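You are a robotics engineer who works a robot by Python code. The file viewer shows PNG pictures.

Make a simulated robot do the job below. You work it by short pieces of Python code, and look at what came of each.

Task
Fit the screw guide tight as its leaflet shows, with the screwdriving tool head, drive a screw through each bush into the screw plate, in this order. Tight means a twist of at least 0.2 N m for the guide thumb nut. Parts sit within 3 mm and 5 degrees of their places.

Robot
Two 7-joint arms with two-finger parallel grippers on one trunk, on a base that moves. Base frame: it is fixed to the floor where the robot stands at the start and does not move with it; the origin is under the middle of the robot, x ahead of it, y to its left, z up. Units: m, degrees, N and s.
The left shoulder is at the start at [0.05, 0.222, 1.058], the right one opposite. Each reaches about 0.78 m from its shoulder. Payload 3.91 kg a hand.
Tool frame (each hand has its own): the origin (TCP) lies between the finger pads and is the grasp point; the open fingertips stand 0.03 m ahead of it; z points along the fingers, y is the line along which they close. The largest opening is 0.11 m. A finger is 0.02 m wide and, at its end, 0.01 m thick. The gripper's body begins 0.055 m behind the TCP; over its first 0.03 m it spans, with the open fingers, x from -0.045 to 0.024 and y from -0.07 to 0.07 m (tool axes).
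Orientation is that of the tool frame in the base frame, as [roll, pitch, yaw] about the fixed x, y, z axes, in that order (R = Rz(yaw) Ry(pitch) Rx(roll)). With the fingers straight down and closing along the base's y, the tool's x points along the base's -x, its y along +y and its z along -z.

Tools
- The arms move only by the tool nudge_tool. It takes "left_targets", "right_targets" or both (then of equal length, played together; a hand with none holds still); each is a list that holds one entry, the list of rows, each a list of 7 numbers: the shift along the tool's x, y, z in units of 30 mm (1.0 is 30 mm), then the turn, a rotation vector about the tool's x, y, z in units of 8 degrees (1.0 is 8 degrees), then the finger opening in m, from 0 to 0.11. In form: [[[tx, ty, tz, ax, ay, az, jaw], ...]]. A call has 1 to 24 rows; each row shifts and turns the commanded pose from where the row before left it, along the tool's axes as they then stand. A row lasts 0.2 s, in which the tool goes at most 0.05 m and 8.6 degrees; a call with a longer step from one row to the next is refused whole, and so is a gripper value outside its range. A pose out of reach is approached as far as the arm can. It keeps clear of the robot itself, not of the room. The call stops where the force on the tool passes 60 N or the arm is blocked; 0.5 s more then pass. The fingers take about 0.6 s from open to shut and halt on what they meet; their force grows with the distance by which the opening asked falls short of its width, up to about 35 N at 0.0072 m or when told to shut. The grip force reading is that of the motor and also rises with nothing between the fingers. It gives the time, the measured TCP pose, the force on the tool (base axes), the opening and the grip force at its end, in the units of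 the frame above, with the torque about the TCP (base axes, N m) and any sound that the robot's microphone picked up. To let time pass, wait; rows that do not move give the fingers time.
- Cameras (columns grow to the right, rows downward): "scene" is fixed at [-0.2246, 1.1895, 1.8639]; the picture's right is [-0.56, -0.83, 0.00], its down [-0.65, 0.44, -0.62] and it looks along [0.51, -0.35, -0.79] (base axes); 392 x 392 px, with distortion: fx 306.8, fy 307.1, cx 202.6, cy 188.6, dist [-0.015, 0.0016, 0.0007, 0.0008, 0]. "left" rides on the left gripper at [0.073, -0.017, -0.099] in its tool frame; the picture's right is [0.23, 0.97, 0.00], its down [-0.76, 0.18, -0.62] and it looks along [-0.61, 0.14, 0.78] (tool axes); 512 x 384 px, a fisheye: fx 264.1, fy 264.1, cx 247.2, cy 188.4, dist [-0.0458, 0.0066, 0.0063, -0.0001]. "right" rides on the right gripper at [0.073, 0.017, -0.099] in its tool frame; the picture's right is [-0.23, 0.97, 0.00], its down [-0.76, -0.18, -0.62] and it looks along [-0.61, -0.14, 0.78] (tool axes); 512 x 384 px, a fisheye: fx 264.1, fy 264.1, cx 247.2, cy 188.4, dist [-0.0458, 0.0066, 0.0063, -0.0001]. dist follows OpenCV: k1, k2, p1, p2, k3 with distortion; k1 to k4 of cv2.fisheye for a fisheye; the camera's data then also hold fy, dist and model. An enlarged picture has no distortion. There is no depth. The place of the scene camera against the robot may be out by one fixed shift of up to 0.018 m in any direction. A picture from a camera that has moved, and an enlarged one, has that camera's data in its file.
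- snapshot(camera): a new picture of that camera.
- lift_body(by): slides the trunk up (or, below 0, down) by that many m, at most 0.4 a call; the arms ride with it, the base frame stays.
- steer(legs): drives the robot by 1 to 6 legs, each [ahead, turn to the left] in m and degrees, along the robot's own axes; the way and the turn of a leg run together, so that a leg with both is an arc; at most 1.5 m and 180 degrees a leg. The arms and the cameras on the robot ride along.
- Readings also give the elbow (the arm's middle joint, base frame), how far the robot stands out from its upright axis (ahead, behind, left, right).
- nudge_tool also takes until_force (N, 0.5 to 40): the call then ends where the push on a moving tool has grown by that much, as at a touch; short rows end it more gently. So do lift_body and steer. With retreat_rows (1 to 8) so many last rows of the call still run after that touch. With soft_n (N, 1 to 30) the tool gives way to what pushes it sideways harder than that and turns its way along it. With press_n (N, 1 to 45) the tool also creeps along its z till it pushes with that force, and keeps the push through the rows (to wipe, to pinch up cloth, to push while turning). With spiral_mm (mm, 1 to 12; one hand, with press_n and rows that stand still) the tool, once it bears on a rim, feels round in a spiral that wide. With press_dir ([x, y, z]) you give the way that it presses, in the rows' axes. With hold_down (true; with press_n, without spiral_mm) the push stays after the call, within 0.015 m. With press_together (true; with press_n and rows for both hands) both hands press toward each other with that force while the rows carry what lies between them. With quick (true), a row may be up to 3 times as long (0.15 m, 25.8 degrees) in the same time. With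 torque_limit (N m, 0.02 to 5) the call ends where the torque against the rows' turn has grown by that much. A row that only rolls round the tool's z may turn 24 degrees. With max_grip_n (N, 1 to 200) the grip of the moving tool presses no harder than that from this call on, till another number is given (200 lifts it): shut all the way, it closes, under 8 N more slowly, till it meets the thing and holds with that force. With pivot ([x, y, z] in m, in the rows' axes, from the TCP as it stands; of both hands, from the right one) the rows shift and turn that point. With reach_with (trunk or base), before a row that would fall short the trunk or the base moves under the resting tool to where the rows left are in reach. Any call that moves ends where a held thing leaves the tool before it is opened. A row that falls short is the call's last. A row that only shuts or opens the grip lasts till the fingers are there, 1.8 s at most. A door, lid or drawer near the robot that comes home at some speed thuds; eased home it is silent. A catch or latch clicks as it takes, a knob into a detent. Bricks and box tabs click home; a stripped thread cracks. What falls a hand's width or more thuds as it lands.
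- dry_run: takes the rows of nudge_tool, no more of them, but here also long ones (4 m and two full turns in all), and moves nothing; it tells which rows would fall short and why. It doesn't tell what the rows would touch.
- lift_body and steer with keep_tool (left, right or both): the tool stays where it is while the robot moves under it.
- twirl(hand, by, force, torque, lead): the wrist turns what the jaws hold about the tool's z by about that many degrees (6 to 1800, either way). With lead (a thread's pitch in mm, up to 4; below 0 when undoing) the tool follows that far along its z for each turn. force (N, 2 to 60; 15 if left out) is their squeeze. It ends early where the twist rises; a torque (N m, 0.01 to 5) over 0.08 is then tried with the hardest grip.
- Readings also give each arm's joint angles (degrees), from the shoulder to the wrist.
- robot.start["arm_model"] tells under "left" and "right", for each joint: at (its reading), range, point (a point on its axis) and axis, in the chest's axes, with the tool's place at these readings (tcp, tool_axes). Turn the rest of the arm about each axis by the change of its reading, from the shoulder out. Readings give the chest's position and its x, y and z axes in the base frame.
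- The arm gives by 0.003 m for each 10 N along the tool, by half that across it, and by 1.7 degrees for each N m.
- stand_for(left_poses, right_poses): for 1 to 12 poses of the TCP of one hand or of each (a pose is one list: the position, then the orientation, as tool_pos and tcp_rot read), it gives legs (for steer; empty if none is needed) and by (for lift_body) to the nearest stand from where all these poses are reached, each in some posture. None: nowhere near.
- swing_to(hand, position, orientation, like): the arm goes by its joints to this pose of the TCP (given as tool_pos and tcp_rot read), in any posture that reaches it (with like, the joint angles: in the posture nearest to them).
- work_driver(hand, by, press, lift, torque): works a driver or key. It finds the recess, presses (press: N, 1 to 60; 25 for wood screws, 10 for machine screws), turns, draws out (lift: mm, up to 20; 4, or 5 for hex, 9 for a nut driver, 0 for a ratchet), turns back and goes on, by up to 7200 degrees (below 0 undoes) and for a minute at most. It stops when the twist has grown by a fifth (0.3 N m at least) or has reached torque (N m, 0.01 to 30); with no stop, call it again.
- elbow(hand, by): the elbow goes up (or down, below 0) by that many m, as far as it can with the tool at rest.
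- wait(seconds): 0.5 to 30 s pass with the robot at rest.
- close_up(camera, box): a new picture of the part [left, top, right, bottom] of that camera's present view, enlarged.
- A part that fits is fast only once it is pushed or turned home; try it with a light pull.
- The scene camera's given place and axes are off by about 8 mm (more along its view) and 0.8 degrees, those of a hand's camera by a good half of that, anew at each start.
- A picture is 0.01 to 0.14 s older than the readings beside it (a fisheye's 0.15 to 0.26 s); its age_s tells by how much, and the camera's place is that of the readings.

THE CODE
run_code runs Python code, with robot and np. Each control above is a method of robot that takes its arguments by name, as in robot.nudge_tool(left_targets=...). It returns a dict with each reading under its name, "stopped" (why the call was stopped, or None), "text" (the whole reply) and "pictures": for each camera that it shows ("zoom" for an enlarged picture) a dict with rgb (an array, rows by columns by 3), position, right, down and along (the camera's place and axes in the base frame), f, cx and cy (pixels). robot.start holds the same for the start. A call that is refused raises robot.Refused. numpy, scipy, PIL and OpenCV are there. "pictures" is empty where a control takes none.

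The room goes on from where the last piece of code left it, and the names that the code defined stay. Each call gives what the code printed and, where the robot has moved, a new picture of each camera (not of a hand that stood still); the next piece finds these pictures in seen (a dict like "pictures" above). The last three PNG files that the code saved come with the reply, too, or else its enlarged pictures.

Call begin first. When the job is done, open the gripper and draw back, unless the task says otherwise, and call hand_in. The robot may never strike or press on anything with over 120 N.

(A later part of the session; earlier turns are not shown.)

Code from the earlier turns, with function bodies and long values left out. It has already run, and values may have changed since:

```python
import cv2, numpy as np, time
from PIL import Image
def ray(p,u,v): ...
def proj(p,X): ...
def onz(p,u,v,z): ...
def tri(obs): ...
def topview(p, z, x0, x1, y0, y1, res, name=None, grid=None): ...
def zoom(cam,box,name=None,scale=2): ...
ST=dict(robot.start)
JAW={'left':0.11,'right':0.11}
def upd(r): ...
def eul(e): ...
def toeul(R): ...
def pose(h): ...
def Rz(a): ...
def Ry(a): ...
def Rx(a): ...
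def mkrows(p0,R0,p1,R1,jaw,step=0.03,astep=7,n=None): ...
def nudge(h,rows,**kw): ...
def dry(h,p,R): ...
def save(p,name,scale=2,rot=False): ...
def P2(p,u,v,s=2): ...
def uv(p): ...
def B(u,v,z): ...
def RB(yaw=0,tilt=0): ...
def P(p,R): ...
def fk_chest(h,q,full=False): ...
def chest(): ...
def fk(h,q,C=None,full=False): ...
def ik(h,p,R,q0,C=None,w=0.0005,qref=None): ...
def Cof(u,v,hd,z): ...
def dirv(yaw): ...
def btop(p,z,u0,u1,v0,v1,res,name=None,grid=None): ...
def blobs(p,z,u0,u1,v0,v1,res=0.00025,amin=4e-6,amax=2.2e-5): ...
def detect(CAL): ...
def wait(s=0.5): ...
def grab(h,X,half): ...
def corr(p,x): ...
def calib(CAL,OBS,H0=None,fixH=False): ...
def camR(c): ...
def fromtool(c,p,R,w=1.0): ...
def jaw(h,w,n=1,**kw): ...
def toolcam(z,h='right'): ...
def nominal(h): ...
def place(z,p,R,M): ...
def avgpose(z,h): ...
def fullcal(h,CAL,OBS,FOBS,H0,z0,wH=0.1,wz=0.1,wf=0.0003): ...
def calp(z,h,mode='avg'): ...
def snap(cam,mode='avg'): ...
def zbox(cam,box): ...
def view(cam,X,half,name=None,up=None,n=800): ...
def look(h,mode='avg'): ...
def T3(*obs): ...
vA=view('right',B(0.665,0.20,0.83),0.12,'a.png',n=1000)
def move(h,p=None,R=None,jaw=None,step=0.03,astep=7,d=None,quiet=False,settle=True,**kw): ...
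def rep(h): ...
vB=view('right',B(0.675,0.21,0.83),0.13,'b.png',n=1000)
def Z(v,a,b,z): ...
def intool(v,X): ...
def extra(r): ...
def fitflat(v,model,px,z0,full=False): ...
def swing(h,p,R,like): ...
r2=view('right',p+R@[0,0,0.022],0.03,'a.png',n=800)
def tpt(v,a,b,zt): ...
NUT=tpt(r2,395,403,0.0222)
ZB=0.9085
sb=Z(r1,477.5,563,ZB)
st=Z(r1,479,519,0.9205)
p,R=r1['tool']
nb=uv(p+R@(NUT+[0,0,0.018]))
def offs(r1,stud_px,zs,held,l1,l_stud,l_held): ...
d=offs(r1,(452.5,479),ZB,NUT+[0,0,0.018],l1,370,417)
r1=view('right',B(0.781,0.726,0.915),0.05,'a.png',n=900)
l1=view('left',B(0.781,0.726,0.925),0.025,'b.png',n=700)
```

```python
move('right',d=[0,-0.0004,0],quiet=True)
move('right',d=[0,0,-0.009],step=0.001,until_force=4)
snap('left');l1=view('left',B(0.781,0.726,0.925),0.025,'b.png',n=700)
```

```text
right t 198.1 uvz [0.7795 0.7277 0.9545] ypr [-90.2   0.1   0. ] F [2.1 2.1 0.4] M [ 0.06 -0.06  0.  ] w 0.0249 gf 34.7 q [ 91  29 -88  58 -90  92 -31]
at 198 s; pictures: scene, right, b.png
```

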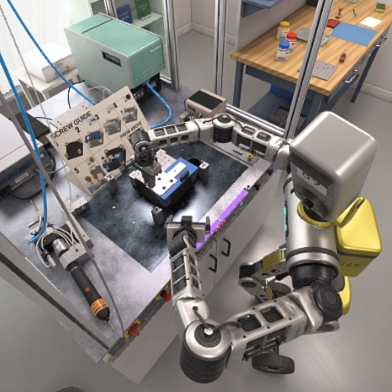

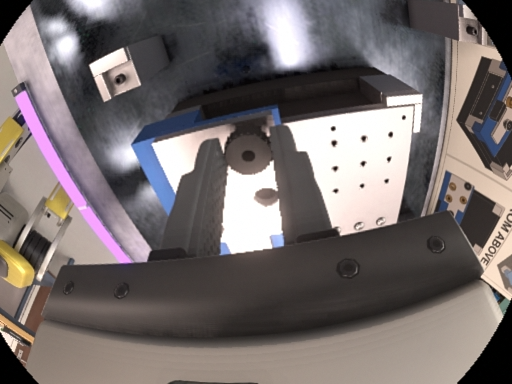

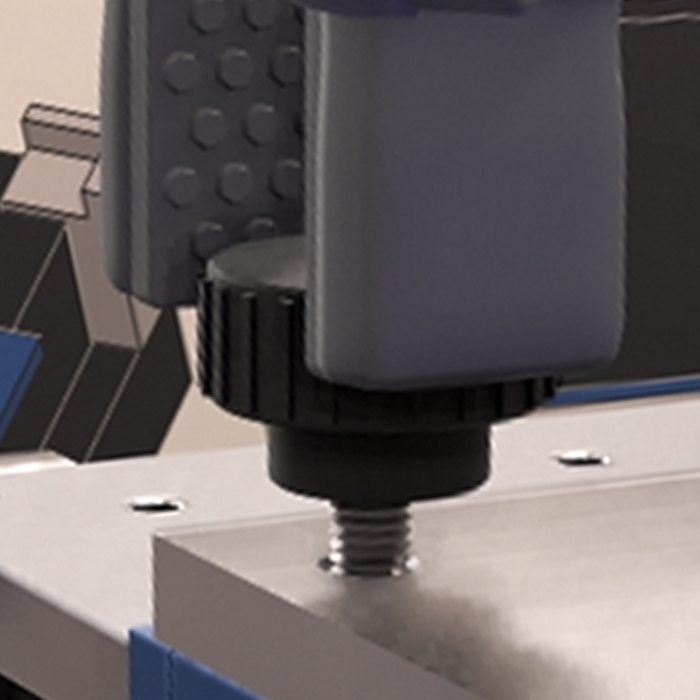

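```python
move('right',d=[0.0005,0.0005,0])
move('right',d=[0,0,-0.005],step=0.0007,until_force=4)
snap('left');l1=view('left',B(0.781,0.726,0.925),0.025,'b.png',n=700)
```

```text
right t 199.0 uvz [0.7809 0.728  0.9552] ypr [-90.2   0.   -0.1] F [ 0.8  1.1 -0. ] M [ 0.02 -0.03 -0.01] w 0.0249 gf 35.0 q [ 91  29 -88  57 -90  92 -32]
STOP stopped in row 8 (right hand): the force on the tool changed by as much as was asked; the commanded pose now lies on the row's line, as far along as the tool got ["stopped in row 8 (right hand): the force on the tool changed by as much as was asked; the commanded pose now lies on the row's line, as far along as the tool got"] F [0.1, 0.8, -0.4] pos [0.7807 0.7276 0.9535]
right t 201.7 uvz [0.781  0.7276 0.9534] ypr [-90.2   0.   -0.5] F [-0.5 -0.8  0. ] M [-0.02  0.06  0.  ] w 0.0249 gf 35.1 q [ 91  29 -88  56 -90  92 -32]
at 202 s; pictures: scene, b.png
```

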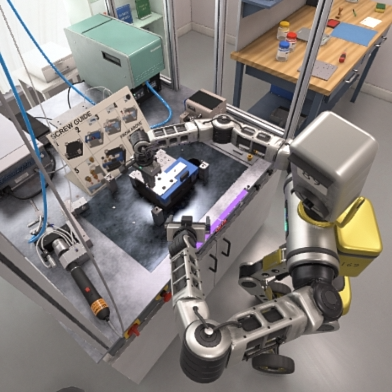

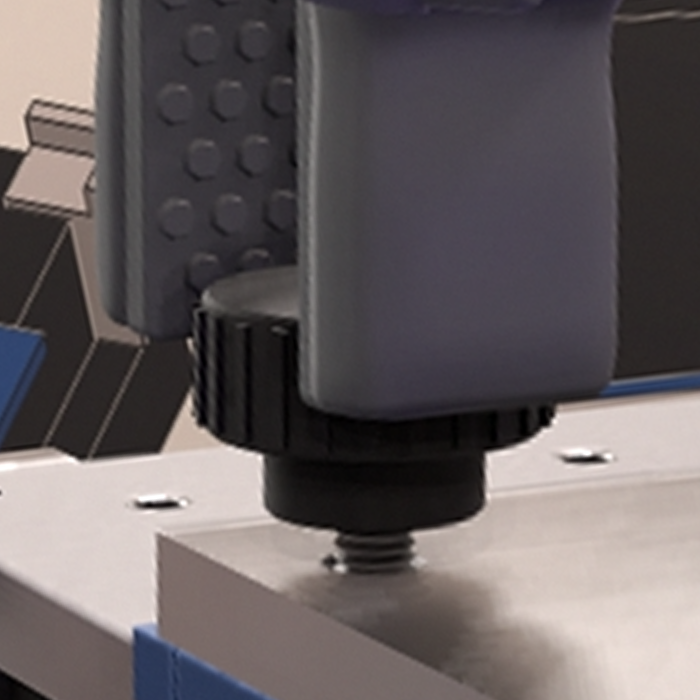

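```python
r=nudge('right',[[0,0,0,0,0,15/8,JAW['right']]]*12,press_n=4,torque_limit=0.25);print(r['stopped'],extra(r));wait();rep('right')
snap('left');l1=view('left',B(0.781,0.726,0.925),0.025,'b.png',n=700)
```

```text
None []
right t 205.1 uvz [0.7813 0.724  0.9523] ypr [89.4  0.7  0.3] F [-3.1 -9.1  4.7] M [-0.27  0.09 -0.02] w 0.0243 gf 34.5 q [ 90  29 -87  57 -92  93 148]
at 205 s; pictures: scene, right, b.png
```

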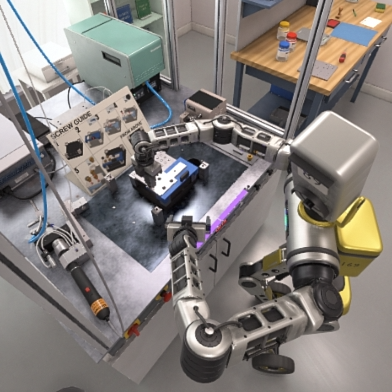

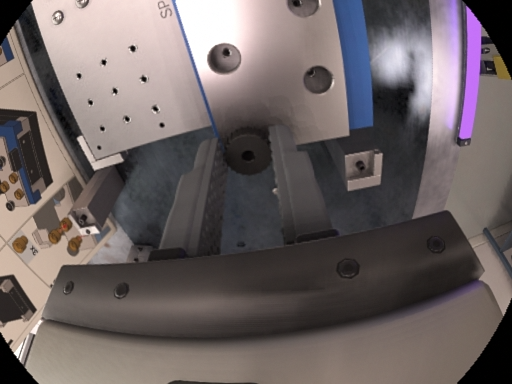

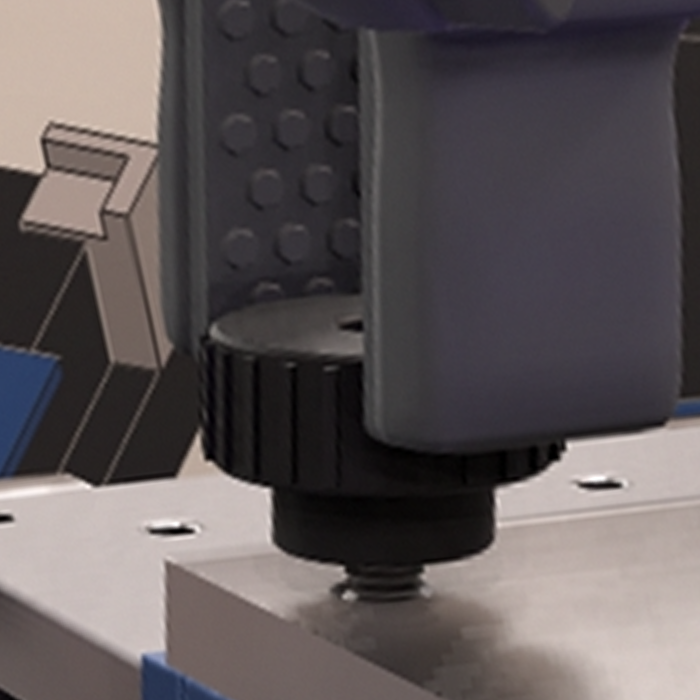

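```python
jaw('right',0.038);wait();rep('right')
move('right',d=[0,-0.0016,-0.002])
snap('right','tool');p,R=pose('right');ra=view('right',p+R@[0,0,0.022],0.02,'a.png',n=500)
snap('left');la=view('left',B(0.781,0.726,0.925),0.025,None,n=500)
nudge('right',[[0,0,0,0,0,-20/8,JAW['right']]]*9);wait();rep('right')
snap('right','tool');p,R=pose('right');rb=view('right',p+R@[0,0,0.022],0.02,'b.png',n=500)
snap('left');lb=view('left',B(0.781,0.726,0.925),0.025,None,n=500)
def mont(vs,name='a.png',cols=2):
    ims=[v['rgb'] if isinstance(v,dict) else v for v in vs]
    while len(ims)%cols: ims.append(ims[0]*0)
    Image.fromarray(np.vstack([np.hstack(ims[i:i+cols]) for i in range(0,len(ims),cols)])).save(name)
import os
os.remove('b.png');mont([ra,rb,la,lb])
```

```text
right t 206.9 uvz [0.7813 0.7239 0.9524] ypr [89.1  0.8  0.1] F [-0.1 -0.3 -0.2] M [ 0.02 -0.01  0.02] w 0.0379 gf 0.0 q [ 90  29 -87  57 -92  94 149]
right t 208.0 uvz [0.781  0.7263 0.9478] ypr [89.6  0.1 -0. ] F [-0.1  0.1  0.3] M [-0.01  0.01 -0.03] w 0.0379 gf 0.1 q [ 89  29 -86  57 -92  92 148]
  miss 0.0048
right t 210.8 uvz [0.7813 0.7248 0.9488] ypr [-90.2  -0.1  -0.2] F [-0.1  0.2  0.1] M [-0.    0.02 -0.03] w 0.0379 gf 0.1 q [ 90  29 -87  57 -92  92 -32]
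at 211 s; pictures: scene, right, a.png
```

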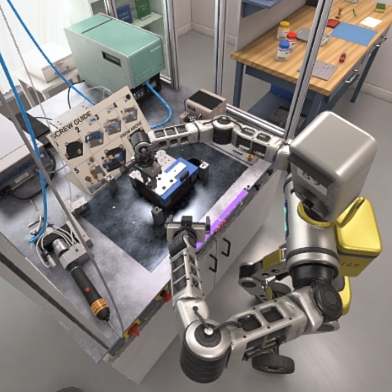

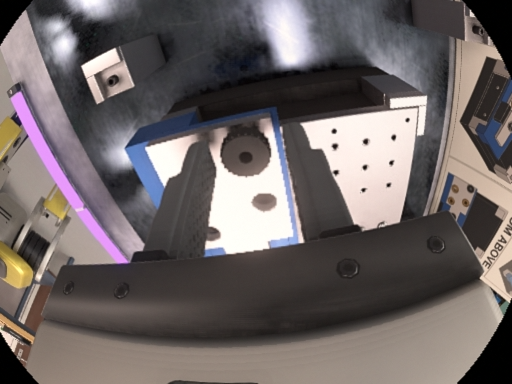

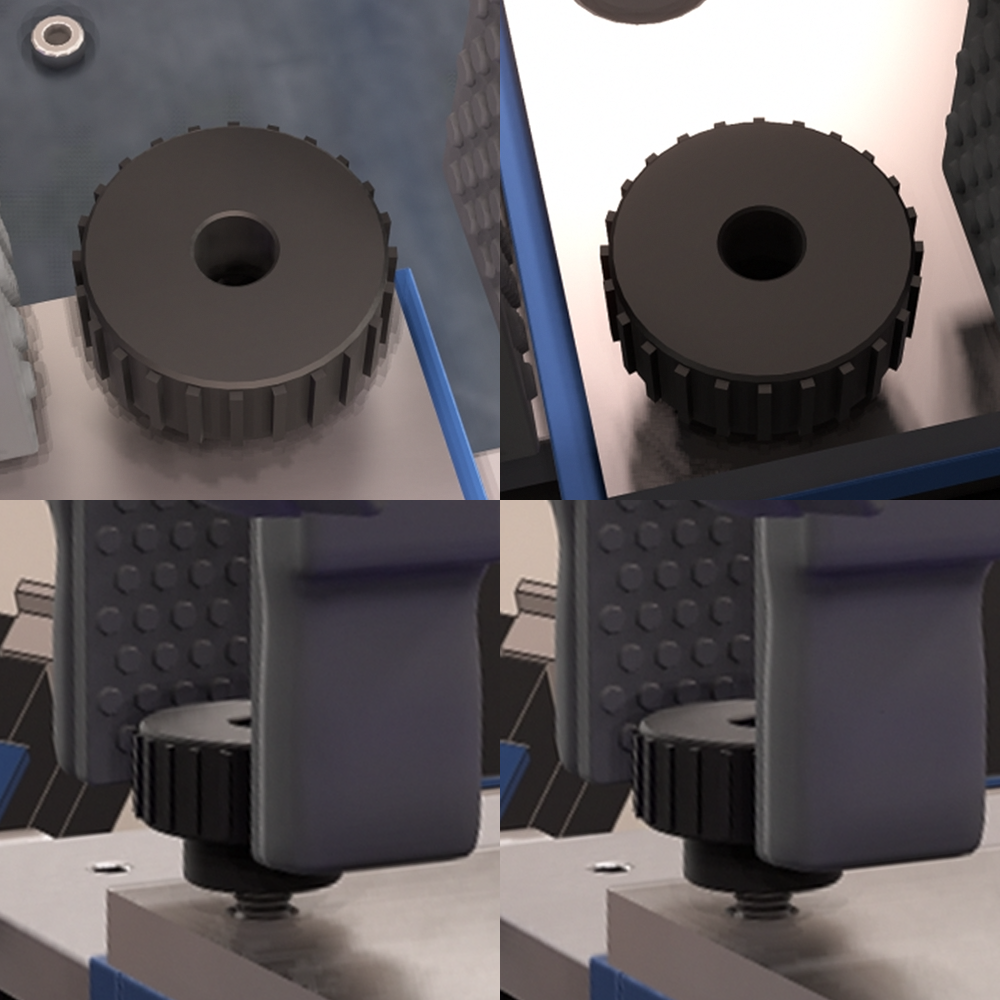

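```python
print(tpt(ra,236,248,0.022),tpt(rb,262,243,0.022))
move('right',d=[-0.001,0.0,-0.0005])
r=upd(robot.twirl(hand='right',by=1800,force=15,torque=0.35,lead=1.0));JAW['right']=r['right_grip_width'];print(r['stopped'],extra(r));rep('right')
snap('left');l1=view('left',B(0.781,0.726,0.92),0.025,'b.png',n=700)
```

```text
[-0.0004  0.001   0.022 ] [-0.0004 -0.0011  0.022 ]
right t 211.8 uvz [0.7807 0.7266 0.949 ] ypr [-90.3  -0.1  -0.2] F [-0.2  0.6 -0.1] M [0.01 0.01 0.  ] w 0.0379 gf 0.0 q [ 90  29 -87  57 -92  92 -32]
None ['fingers rolled: 1260.0', 'strokes: 8']
right t 279.8 uvz [0.7808 0.725  0.9437] ypr [88.8 -0.6  0. ] F [ 0.  -0.2  0.2] M [ 0.01 -0.03 -0.01] w 0.0401 gf 0.1 q [  84   29  -76   58 -100   96  149]
at 280 s; pictures: scene, right, b.png
```

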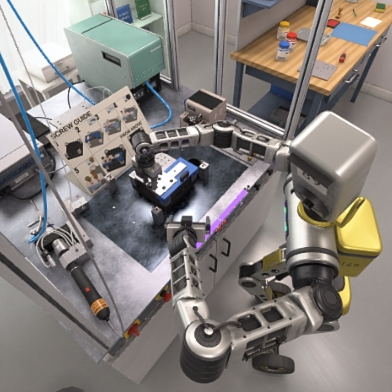

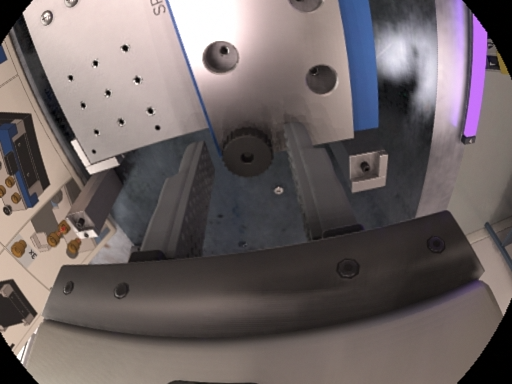

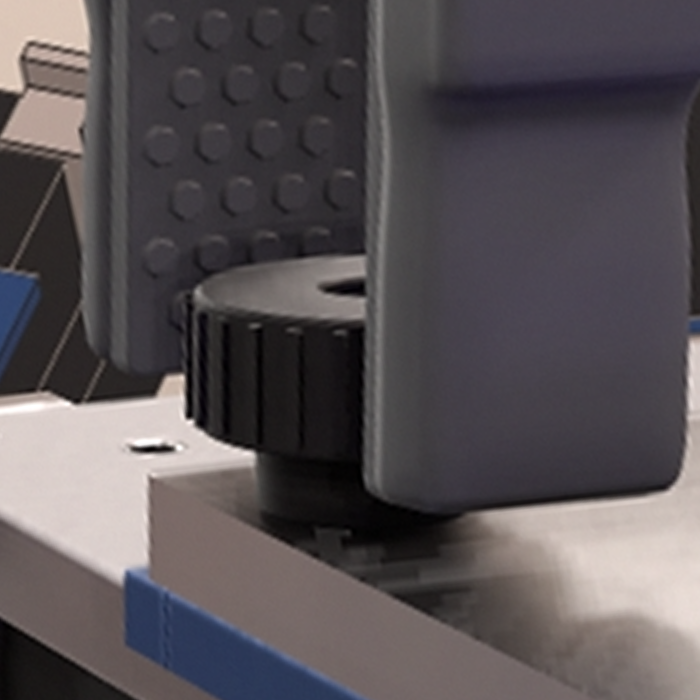

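```python
print(r['text']);print([k for k in r.keys()])
```

```text
t: 279.8
left_tool_pos: [0.2413, 0.9256, 1.0054]
left_tcp_rot: [-179.3, 54.8, 144.1]
left_force: [-0.9, 0.2, -0.6]
left_mean force: [0.17, -0.21, 0.01]
left_moment: [-0.01, 0.01, -0.01]
left_grip_width: 0.11
left_gripper_force: 0.0
left_joint angles: [-66.1, 146.6, 59.2, 115.4, 137.7, -15.2, -40.8]
left_elbow: [-0.1319, 1.1195, 1.2249]
right_tool_pos: [0.5153, 0.9326, 0.9437]
right_tcp_rot: [180.0, 0.6, -73.0]
right_force: [0.1, 0.4, -0.7]
right_mean force: [0.08, -0.17, 0.16]
right_moment: [0.02, -0.02, -0.01]
right_grip_width: 0.0401
right_gripper_force: 0.1
right_joint angles: [84.2, 29.2, -76.4, 57.9, -99.7, 95.8, 148.8]
right_elbow: [0.4282, 0.661, 1.105]
trunk travel left (down, up): [-0.371, 0.111]
robot x, y, heading: [-0.0456, 0.6492, 48.4]
stands out: [0.643, 0.293, 0.441, 0.417]
chest position: [-0.0462, 0.6529, 1.1286]
chest axes: [[0.6644, 0.7474, 0.0], [-0.7474, 0.6644, 0.0], [0.0, 0.0, 1.0]]
fingers rolled: 1260.0
strokes: 8
['stopped', 'text', 't', 'left_tool_pos', 'left_tcp_rot', 'left_force', 'left_mean force', 'left_moment', 'left_grip_width', 'left_gripper_force', 'left_joint angles', 'left_elbow', 'right_tool_pos', 'right_tcp_rot', 'right_force', 'right_mean force', 'right_moment', 'right_grip_width', 'right_gripper_force', 'right_joint angles', 'right_elbow', 'trunk travel left (down, up)', 'robot x, y, heading', 'stands out', 'chest position', 'chest axes', 'fingers rolled', 'strokes', 'pictures']
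at 280 s; pictures: none, as the robot has not moved
```

```python
def roll(h,deg,step=20,**kw):
    n=int(np.ceil(abs(deg)/step));r=None
    for i in range(0,n,24):
        r=nudge(h,[[0,0,0,0,0,deg/n/8,JAW[h]]]*min(24,n-i),**kw)
        if r['stopped']: break
    return r
roll('right',-200);wait();rep('right')
snap('right','tool');p,R=pose('right');ra=view('right',p+R@[0,0,0.022],0.02,None,n=500)
jaw('right',0.028);jaw('right',0.01,max_grip_n=200);wait();rep('right')
r=roll('right',190,step=8,torque_limit=0.3);print(r['stopped'],extra(r),r['right_moment']);wait();rep('right')
snap('left');l1=view('left',B(0.781,0.726,0.92),0.025,None,n=500);mont([ra,l1])
```

```text
right t 282.8 uvz [0.7808 0.7254 0.9439] ypr [-71.    0.6  -0.1] F [0.4 0.3 0.1] M [-0.03 -0.    0.03] w 0.0401 gf 0.3 q [ 87  29 -82  57 -96  94 -51]
right t 284.4 uvz [0.7809 0.7255 0.9439] ypr [-71.    0.6  -0.1] F [-0.4  0.4  0.1] M [-0.02 -0.02  0.01] w 0.0243 gf 35.2 q [ 87  29 -82  57 -96  94 -51]
stopped in row 9 (right hand): the torque grew by the amount asked; the commanded pose is now the measured one ['stopped in row 9 (right hand): the torque grew by the amount asked; the commanded pose is now the measured one'] [-0.02, -0.03, -0.09]
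right t 289.2 uvz [0.781  0.7253 0.9438] ypr [-133.7    0.4   -0.4] F [-0.4  0.3  0.2] M [-0.04 -0.01 -0.08] w 0.0243 gf 35.0 q [ 86  29 -80  58 -97  94  12]
at 289 s; pictures: scene, right, a.png
```

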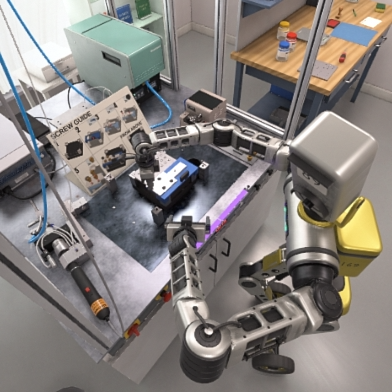

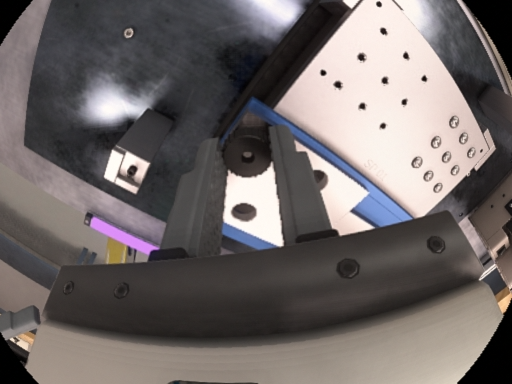

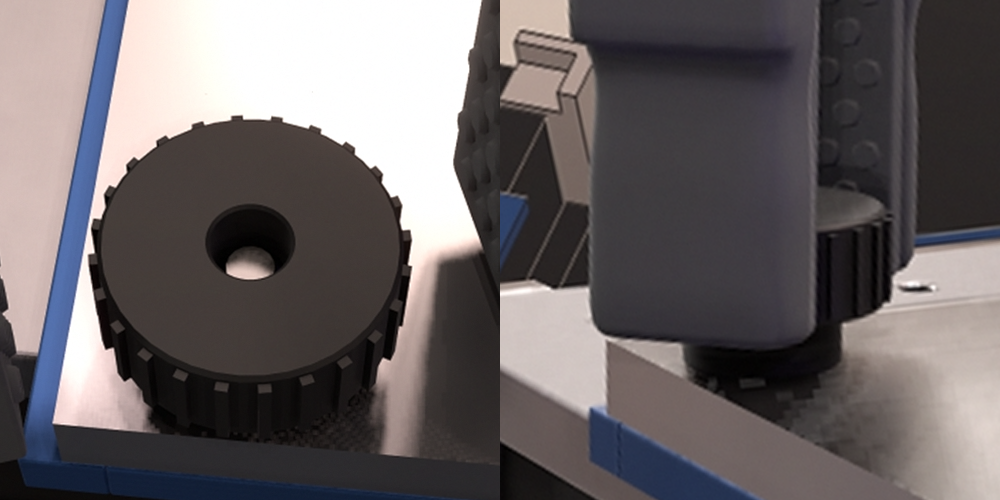

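```python
def tighten(h,target=0.35,step=2,nmax=25):
    for i in range(nmax):
        r=nudge(h,[[0,0,0,0,0,step/8,JAW[h]],[0,0,0,0,0,0,JAW[h]]])
        m=r[h+'_moment'][2];print(i,r[h+'_joint angles'][6],r[h+'_moment'],r[h+'_force'],r[h+'_grip_width'],extra(r))
        if abs(m)>=target or r['stopped']: break
tighten('right',0.33,2,10)
```

```text
0 12.7 [0.02, -0.02, 0.33] [-0.4, 0.0, -0.2] 0.0243 []
at 290 s; pictures: scene
```

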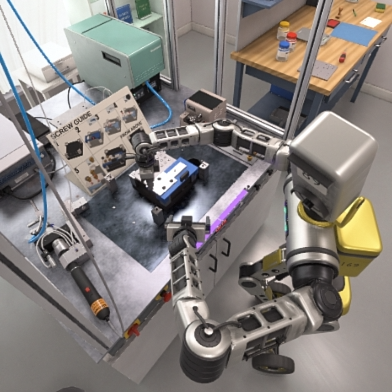

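```python
for i in range(3): print(wait()['right_moment'])
tighten('right',0.40,1,4)
for i in range(3): print(wait()['right_moment'],ST['right_joint angles'][6])
```

```text
[-0.03, -0.02, 0.23]
[0.01, -0.01, 0.16]
[0.0, -0.02, 0.14]
0 13.8 [-0.03, 0.04, 0.31] [0.3, -0.1, 0.3] 0.0243 []
1 14.9 [-0.01, -0.02, 0.27] [-0.3, 0.3, -0.6] 0.0243 []
2 15.9 [0.01, -0.01, 0.27] [1.2, -2.5, 0.4] 0.0243 []
3 16.5 [0.02, 0.01, 0.29] [-1.4, -1.7, 0.4] 0.0243 []
[0.04, 0.05, 0.17] 16.7
[0.0, -0.02, 0.16] 16.8
[-0.03, 0.03, 0.13] 16.9
at 295 s; pictures: scene, right
```

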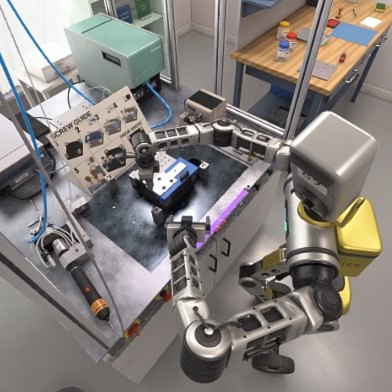

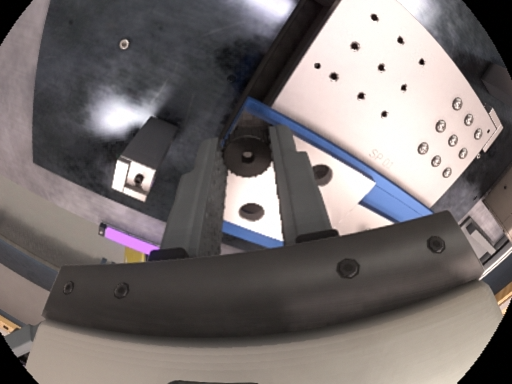

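```python
def nutview(n=500):
    snap('right','tool');p,R=pose('right');v=view('right',p+R@[0,0,0.022],0.018,None,n=n,up=-R[:,2])
    v['rgb']=np.clip((v['rgb']/255.)**0.6*300,0,255).astype(np.uint8);return v
na=nutview();la=view('left',B(0.781,0.726,0.92),0.02,None,n=500)
r=nudge('right',[[0,0,0,0,0,1.5/8,JAW['right']]]*4,torque_limit=0.4);print(r['stopped'],r['right_moment'],r['right_joint angles'][6]);wait();rep('right')
nb=nutview();lb=view('left',B(0.781,0.726,0.92),0.02,None,n=500)
mont([na,nb,la,lb])
```

```text
None [-0.01, -0.01, 0.35] 22.8
right t 296.7 uvz [0.781  0.7252 0.9438] ypr [-144.9    0.4   -0.2] F [ 0.2 -0.3  0.6] M [ 0.04 -0.01  0.23] w 0.0243 gf 35.4 q [ 86  30 -80  58 -97  94  23]
at 297 s; pictures: scene, right, a.png
```

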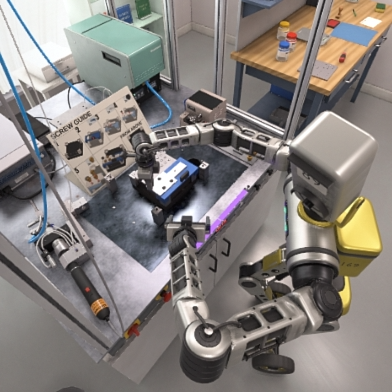

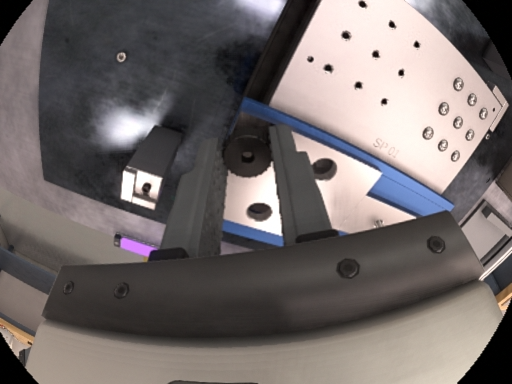

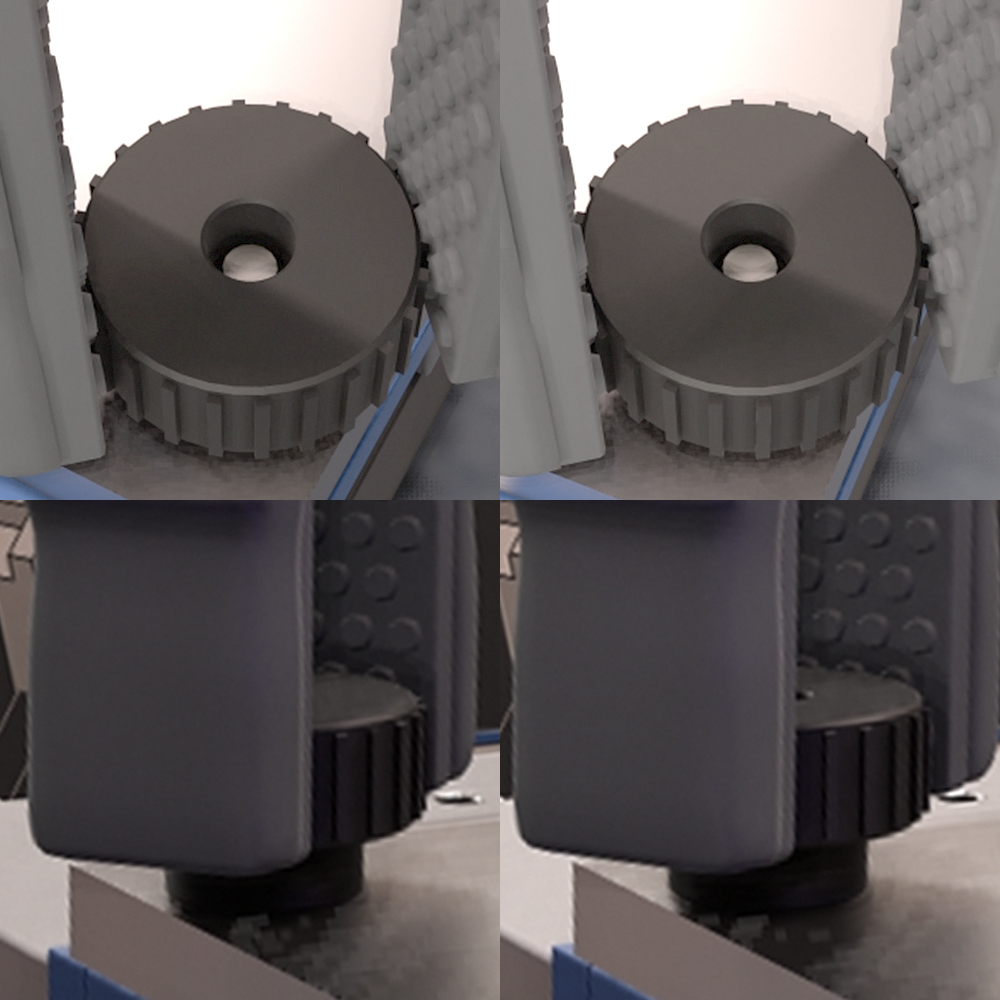

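```python
tighten('right',0.44,3,10)
for i in range(2): print(wait()['right_moment'],ST['right_joint angles'][6])
nb=nutview();mont([na,nb])
```

```text
0 25.7 [-0.01, 0.06, 0.33] [-1.4, -2.2, 0.2] 0.0243 []
1 28.4 [-0.01, 0.02, 0.39] [-1.3, -1.9, -0.1] 0.0243 []
2 31.4 [-0.02, 0.05, 0.34] [-0.5, -2.0, 0.4] 0.0244 []
3 34.9 [-0.01, -0.1, 0.35] [0.8, -1.3, -1.0] 0.0247 []
4 37.6 [0.01, 0.0, 0.24] [0.5, -0.6, -0.1] 0.0247 []
5 41.6 [-0.01, -0.07, 0.21] [1.7, -0.7, 0.0] 0.0247 []
6 44.5 [-0.1, -0.03, 0.13] [1.1, 0.9, -0.2] 0.0245 []
7 47.1 [-0.02, -0.05, 0.16] [-0.9, 0.5, 0.0] 0.0244 []
8 50.1 [0.0, 0.02, 0.14] [0.0, 0.5, -0.2] 0.0244 []
9 53.2 [0.0, 0.06, 0.18] [0.0, 0.4, 2.6] 0.0241 []
[0.02, 0.0, 0.12] 53.3
[0.0, 0.0, 0.1] 53.3
at 304 s; pictures: scene, right, a.png
```

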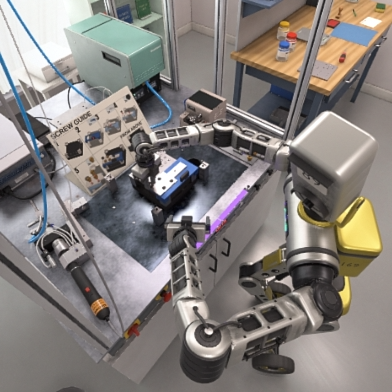

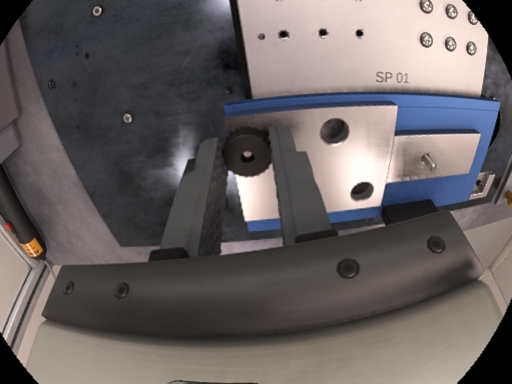

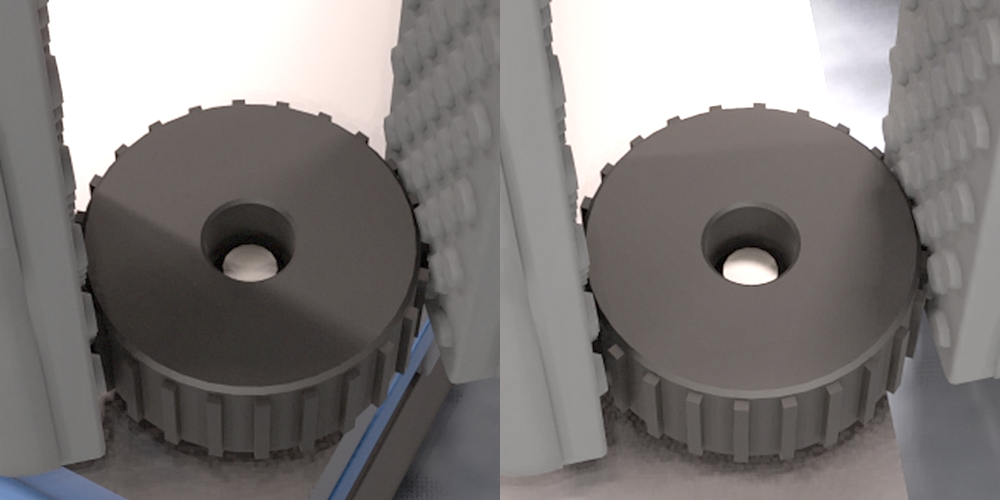

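```python
jaw('right',0.034);wait();jaw('right',0.01);wait();rep('right')
na=nutview();la=view('left',B(0.781,0.726,0.92),0.02,None,n=500)
tighten('right',0.30,1.5,5)
wait();rep('right')
nb=nutview();lb=view('left',B(0.781,0.726,0.92),0.02,None,n=500);mont([na,nb,la,lb])
```

```text
right t 305.9 uvz [0.782  0.7252 0.9445] ypr [-175.3    0.2   -0.4] F [0.3 0.  0.3] M [-0.02 -0.03  0.  ] w 0.0241 gf 35.1 q [ 85  29 -79  58 -98  95  53]
0 54.4 [0.01, -0.07, 0.26] [0.6, -0.1, -0.4] 0.0241 []
1 56.1 [0.12, 0.01, 0.25] [-0.8, -0.9, -0.1] 0.0245 []
2 57.0 [0.02, -0.01, 0.34] [-2.1, -2.6, -2.8] 0.0245 []
right t 308.3 uvz [0.782  0.7252 0.9445] ypr [-179.4    0.    -0.4] F [-2.9 -1.5 -2.6] M [0.04 0.05 0.23] w 0.0245 gf 34.9 q [ 85  29 -79  58 -98  95  57]
at 308 s; pictures: scene, right, a.png
```

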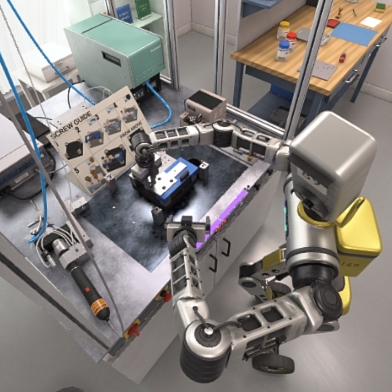

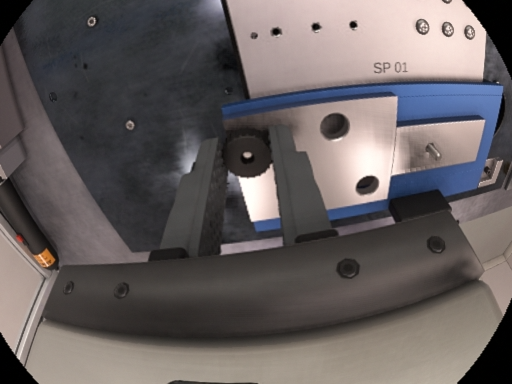

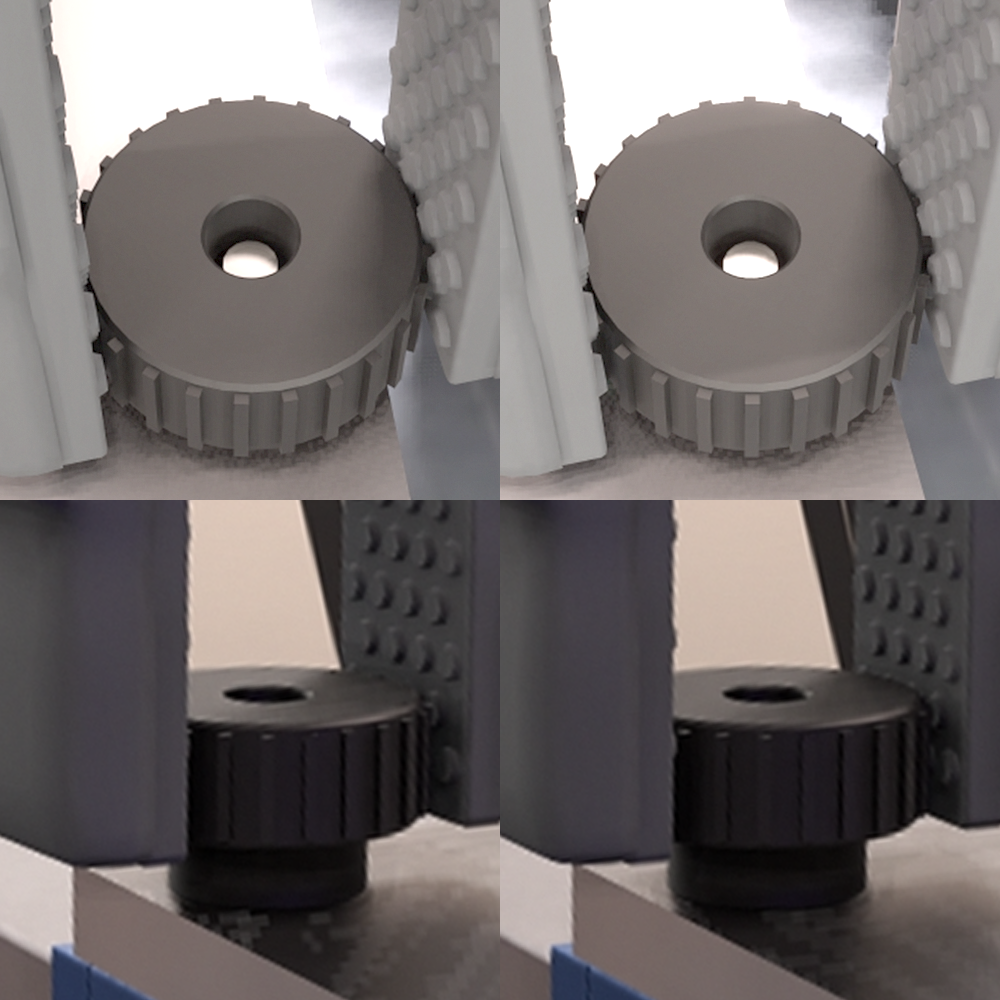

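```python
jaw('right',0.04);wait()
move('right',d=[0,0,0.05],step=0.015,quiet=True)
move('right',B(0.74,0.62,1.01),RB(-90))
move('right',B(0.68,0.42,1.0),RB(-90))
move('right',B(0.66,0.24,0.96),RB(-90))
snap('right');w1=view('right',B(0.58,0.07,0.86),0.12,'a.png',n=900)
move('right',B(0.585,0.19,0.90),RB(-90))
snap('right');w2=view('right',B(0.58,0.07,0.85),0.10,'b.png',n=900)
```

```text
right t 315.4 uvz [0.7357 0.6186 1.01  ] ypr [-90.2   0.2   0. ] F [-0.1 -0.2  0. ] M [ 0.03  0.   -0.01] w 0.0404 gf 0.0 q [ 89  52 -76  86 -91 104 -26]
  miss 0.0045
right t 317.7 uvz [0.6813 0.4215 1.0025] ypr [-90.1  -0.3   0.1] F [ 0.1 -0.   0.2] M [ 0.03 -0.01 -0.02] w 0.0404 gf 0.2 q [ 84  90 -72 108 -86 102 -40]
right t 320.0 uvz [0.6628 0.2399 0.9582] ypr [-89.7  -0.2   0.1] F [-0.1  0.1  0. ] M [ 0.    0.01 -0.01] w 0.0404 gf 0.0 q [ 84 111 -83  98 -88  91 -74]
right t 321.6 uvz [0.5833 0.1908 0.9   ] ypr [-89.9   0.2  -0.3] F [ 0.1 -0.  -0. ] M [-0.02 -0.02  0.02] w 0.0404 gf 0.0 q [ 81 127 -94 105 -87  78 -82]
at 322 s; pictures: scene, right, a.png, b.png
```

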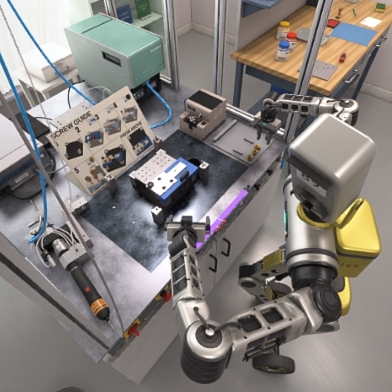

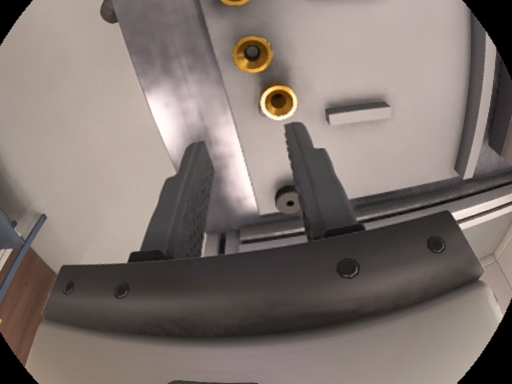

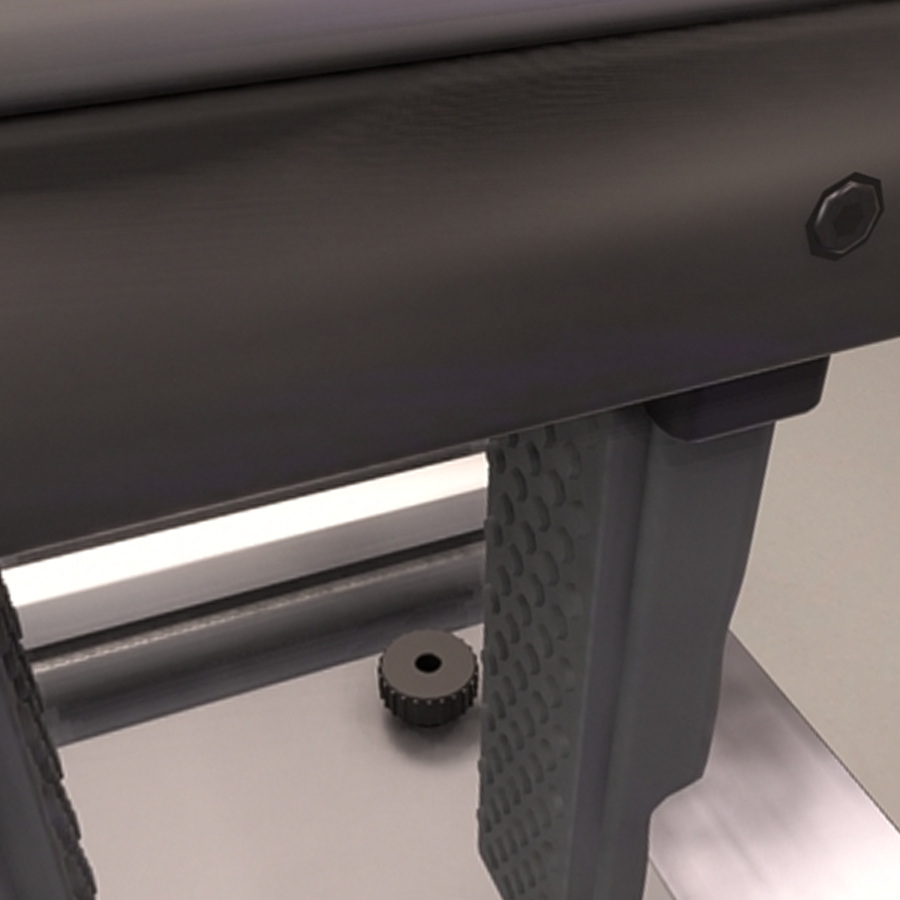

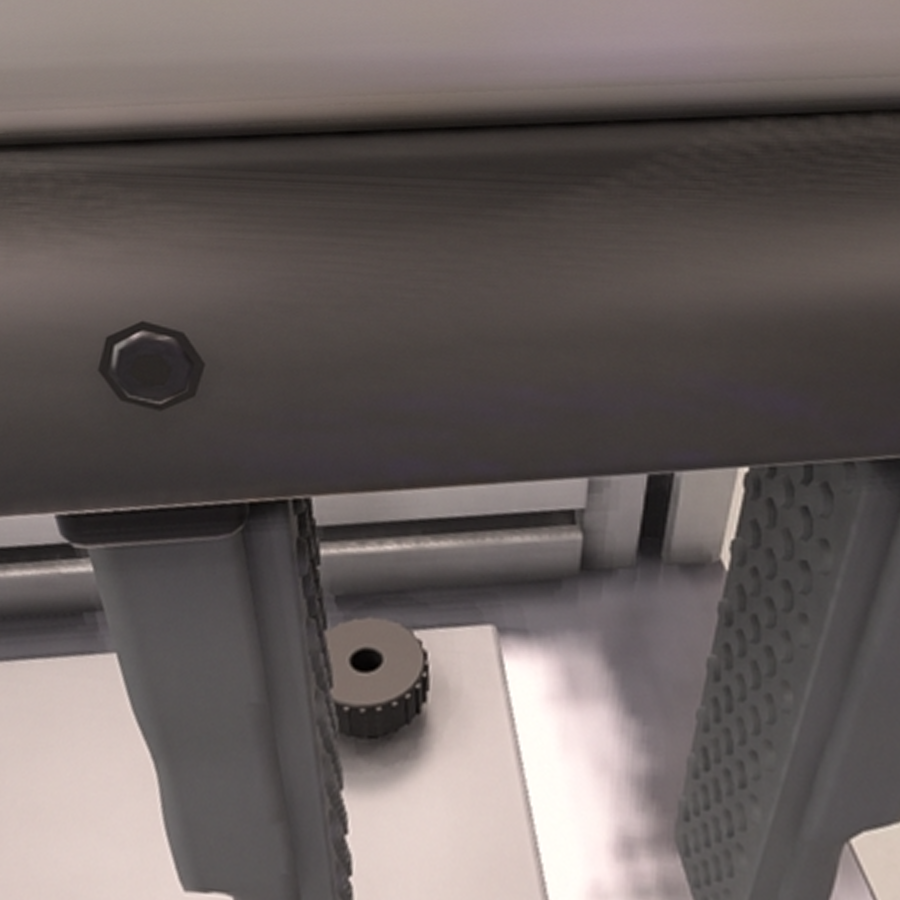

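```python
print(T3((w1,428,662),(w2,366,659)),T3((w2,366,659),(vB,980,675)))
print('tray corner',T3((w2,497,626),(vA,779,157)))
print('rail foot',T3((w2,582,574),(vA,855,113)),Z(w2,582,574,0.802),'post',Z(w2,722,563,0.802),Z(vA,958,102,0.802))
print('rail top',T3((w2,586,508),(vA,868,57)))
```

```text
(array([0.6012, 0.1065, 0.8237]), [0.5, 0.5]) (array([0.6014, 0.1071, 0.8253]), [0.3, 0.3])
tray corner (array([0.5698, 0.0818, 0.8054]), [0.0, 0.0])
rail foot (array([0.549 , 0.0775, 0.817 ]), [0.5, 0.5]) [0.5449 0.0625 0.802 ] post [0.5078 0.0621 0.802 ] [0.5081 0.0618 0.802 ]
rail top (array([0.5471, 0.0689, 0.8301]), [0.5, 0.5])
at 322 s; pictures: none, as the robot has not moved
```

```python
Rt=RB(-90,20);N2=B(0.6013,0.1068,0.816)
move('right',N2-Rt@[0,0,0.03]+[0,0,0.045],Rt,step=0.015,until_force=6)
print(uv(ST['right_elbow']))
snap('right','tool');r1=view('right',B(0.6013,0.1068,0.823),0.03,'a.png',n=600)
```

```text
right t 325.6 uvz [0.6029 0.1162 0.8885] ypr [-90.2 -19.9   0.3] F [ 0.1 -0.4 -0. ] M [ 0.01  0.01 -0.01] w 0.0404 gf 0.2 q [  74  122  -94   99 -105   74  -78]
[0.3269 0.1723 1.1594]
at 326 s; pictures: scene, right, a.png
```

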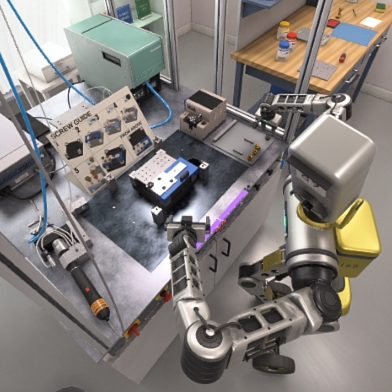

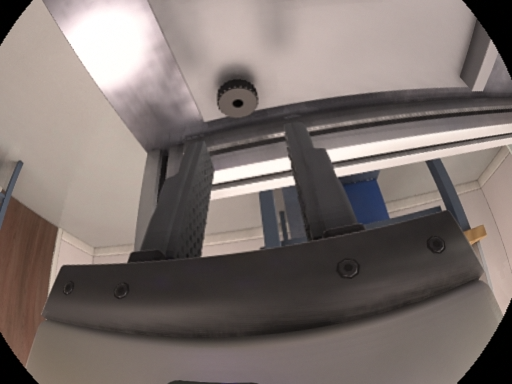

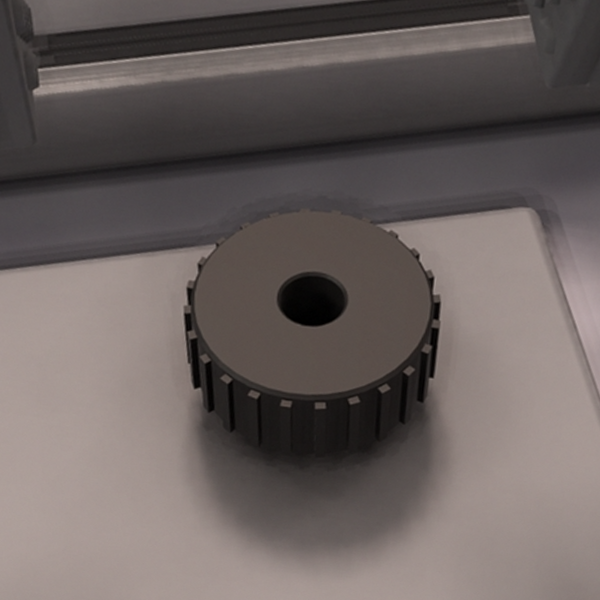

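```python
c=Z(r1,312,298,0.8235);print(c)
d=c+[0,0,-0.009]-uv(r1['tool'][0]+r1['tool'][1]@[0,0,0.03]);print(d)
move('right',d=[d[0],d[1],-0.02],step=0.008,quiet=True,until_force=4)
r=move('right',d=[0,0,d[2]+0.02],step=0.004,until_force=3)
snap('right','tool');r1=view('right',B(0.6013,0.1068,0.823),0.03,None,n=500)
if not r['stopped']:
    jaw('right',0.028);jaw('right',0.012);wait();rep('right')
    move('right',d=[0,0,0.012],step=0.006,quiet=True)
    move('right',d=[0.012,0.05,0],step=0.012)
    snap('right','tool');r2=view('right',B(0.613,0.157,0.835),0.03,None,n=500);mont([r1,r2])
```

```text
[0.6001 0.1072 0.8235]
[-0.0029  0.0012 -0.0458]
right t 329.6 uvz [0.6003 0.1177 0.8435] ypr [-90.3 -19.7   0.3] F [ 0.1 -0.   0.4] M [-0.02  0.01  0.03] w 0.0404 gf 0.1 q [  76  119 -104   98 -108   66  -74]
right t 331.3 uvz [0.6003 0.1177 0.8435] ypr [-90.3 -19.7   0.3] F [ 0.  -0.  -0.4] M [-0.01 -0.02 -0.07] w 0.0243 gf 35.3 q [  76  119 -104   98 -108   66  -74]
right t 334.6 uvz [0.6122 0.1683 0.8553] ypr [-90.3 -19.7   0.3] F [ 0.2 -0.3 -0. ] M [-0.01  0.01  0.  ] w 0.0243 gf 35.0 q [  75  117 -100  105 -109   73  -66]
at 335 s; pictures: scene, right, a.png
```

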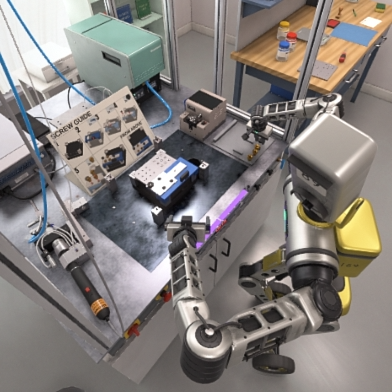

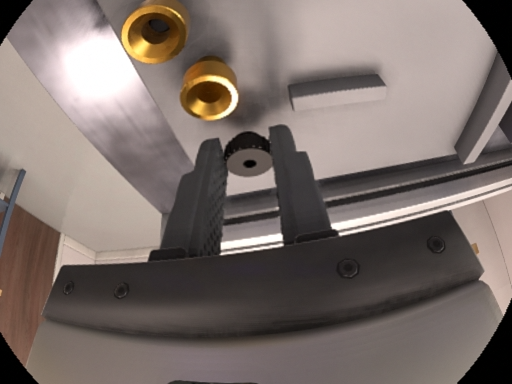

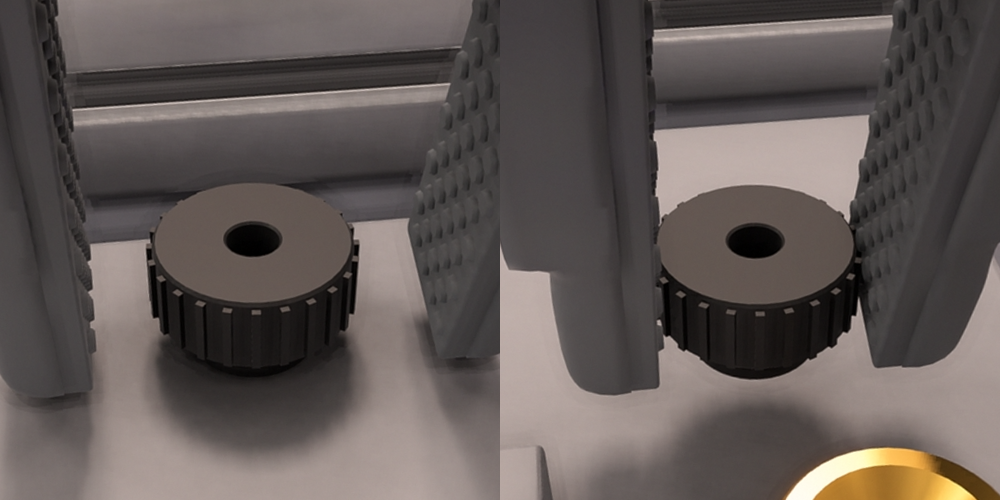

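```python
move('right',d=[-0.008,0,-0.006],step=0.006,quiet=True)
r=move('right',d=[0,0,-0.012],step=0.001,until_force=2.5)
jaw('right',0.036);wait()
move('right',d=[0,0,0.04],step=0.012,quiet=True)
move('right',B(0.604,0.158,0.875),RB(-90))
snap('right','tool');r1=view('right',B(0.604,0.158,0.823),0.03,'a.png',n=600)
```

```text
STOP stopped in row 9 (right hand): the force on the tool changed by as much as was asked; the commanded pose now lies on the row's line, as far along as the tool got ["stopped in row 9 (right hand): the force on the tool changed by as much as was asked; the commanded pose now lies on the row's line, as far along as the tool got"] F [1.2, 0.5, -0.1] pos [0.6047 0.168  0.8435]
right t 338.6 uvz [0.6047 0.1678 0.8435] ypr [-90.3 -19.7   0.3] F [0.2 0.1 0.2] M [ 0.   -0.02  0.  ] w 0.0243 gf 35.6 q [  74  117 -102  105 -110   70  -64]
right t 342.9 uvz [0.6035 0.1592 0.8737] ypr [-90.2   0.    0. ] F [-0.  0.  0.] M [ 0.02 -0.01  0.  ] w 0.0365 gf 0.2 q [ 80 122 -98  94 -86  74 -88]
at 343 s; pictures: scene, right, a.png
```

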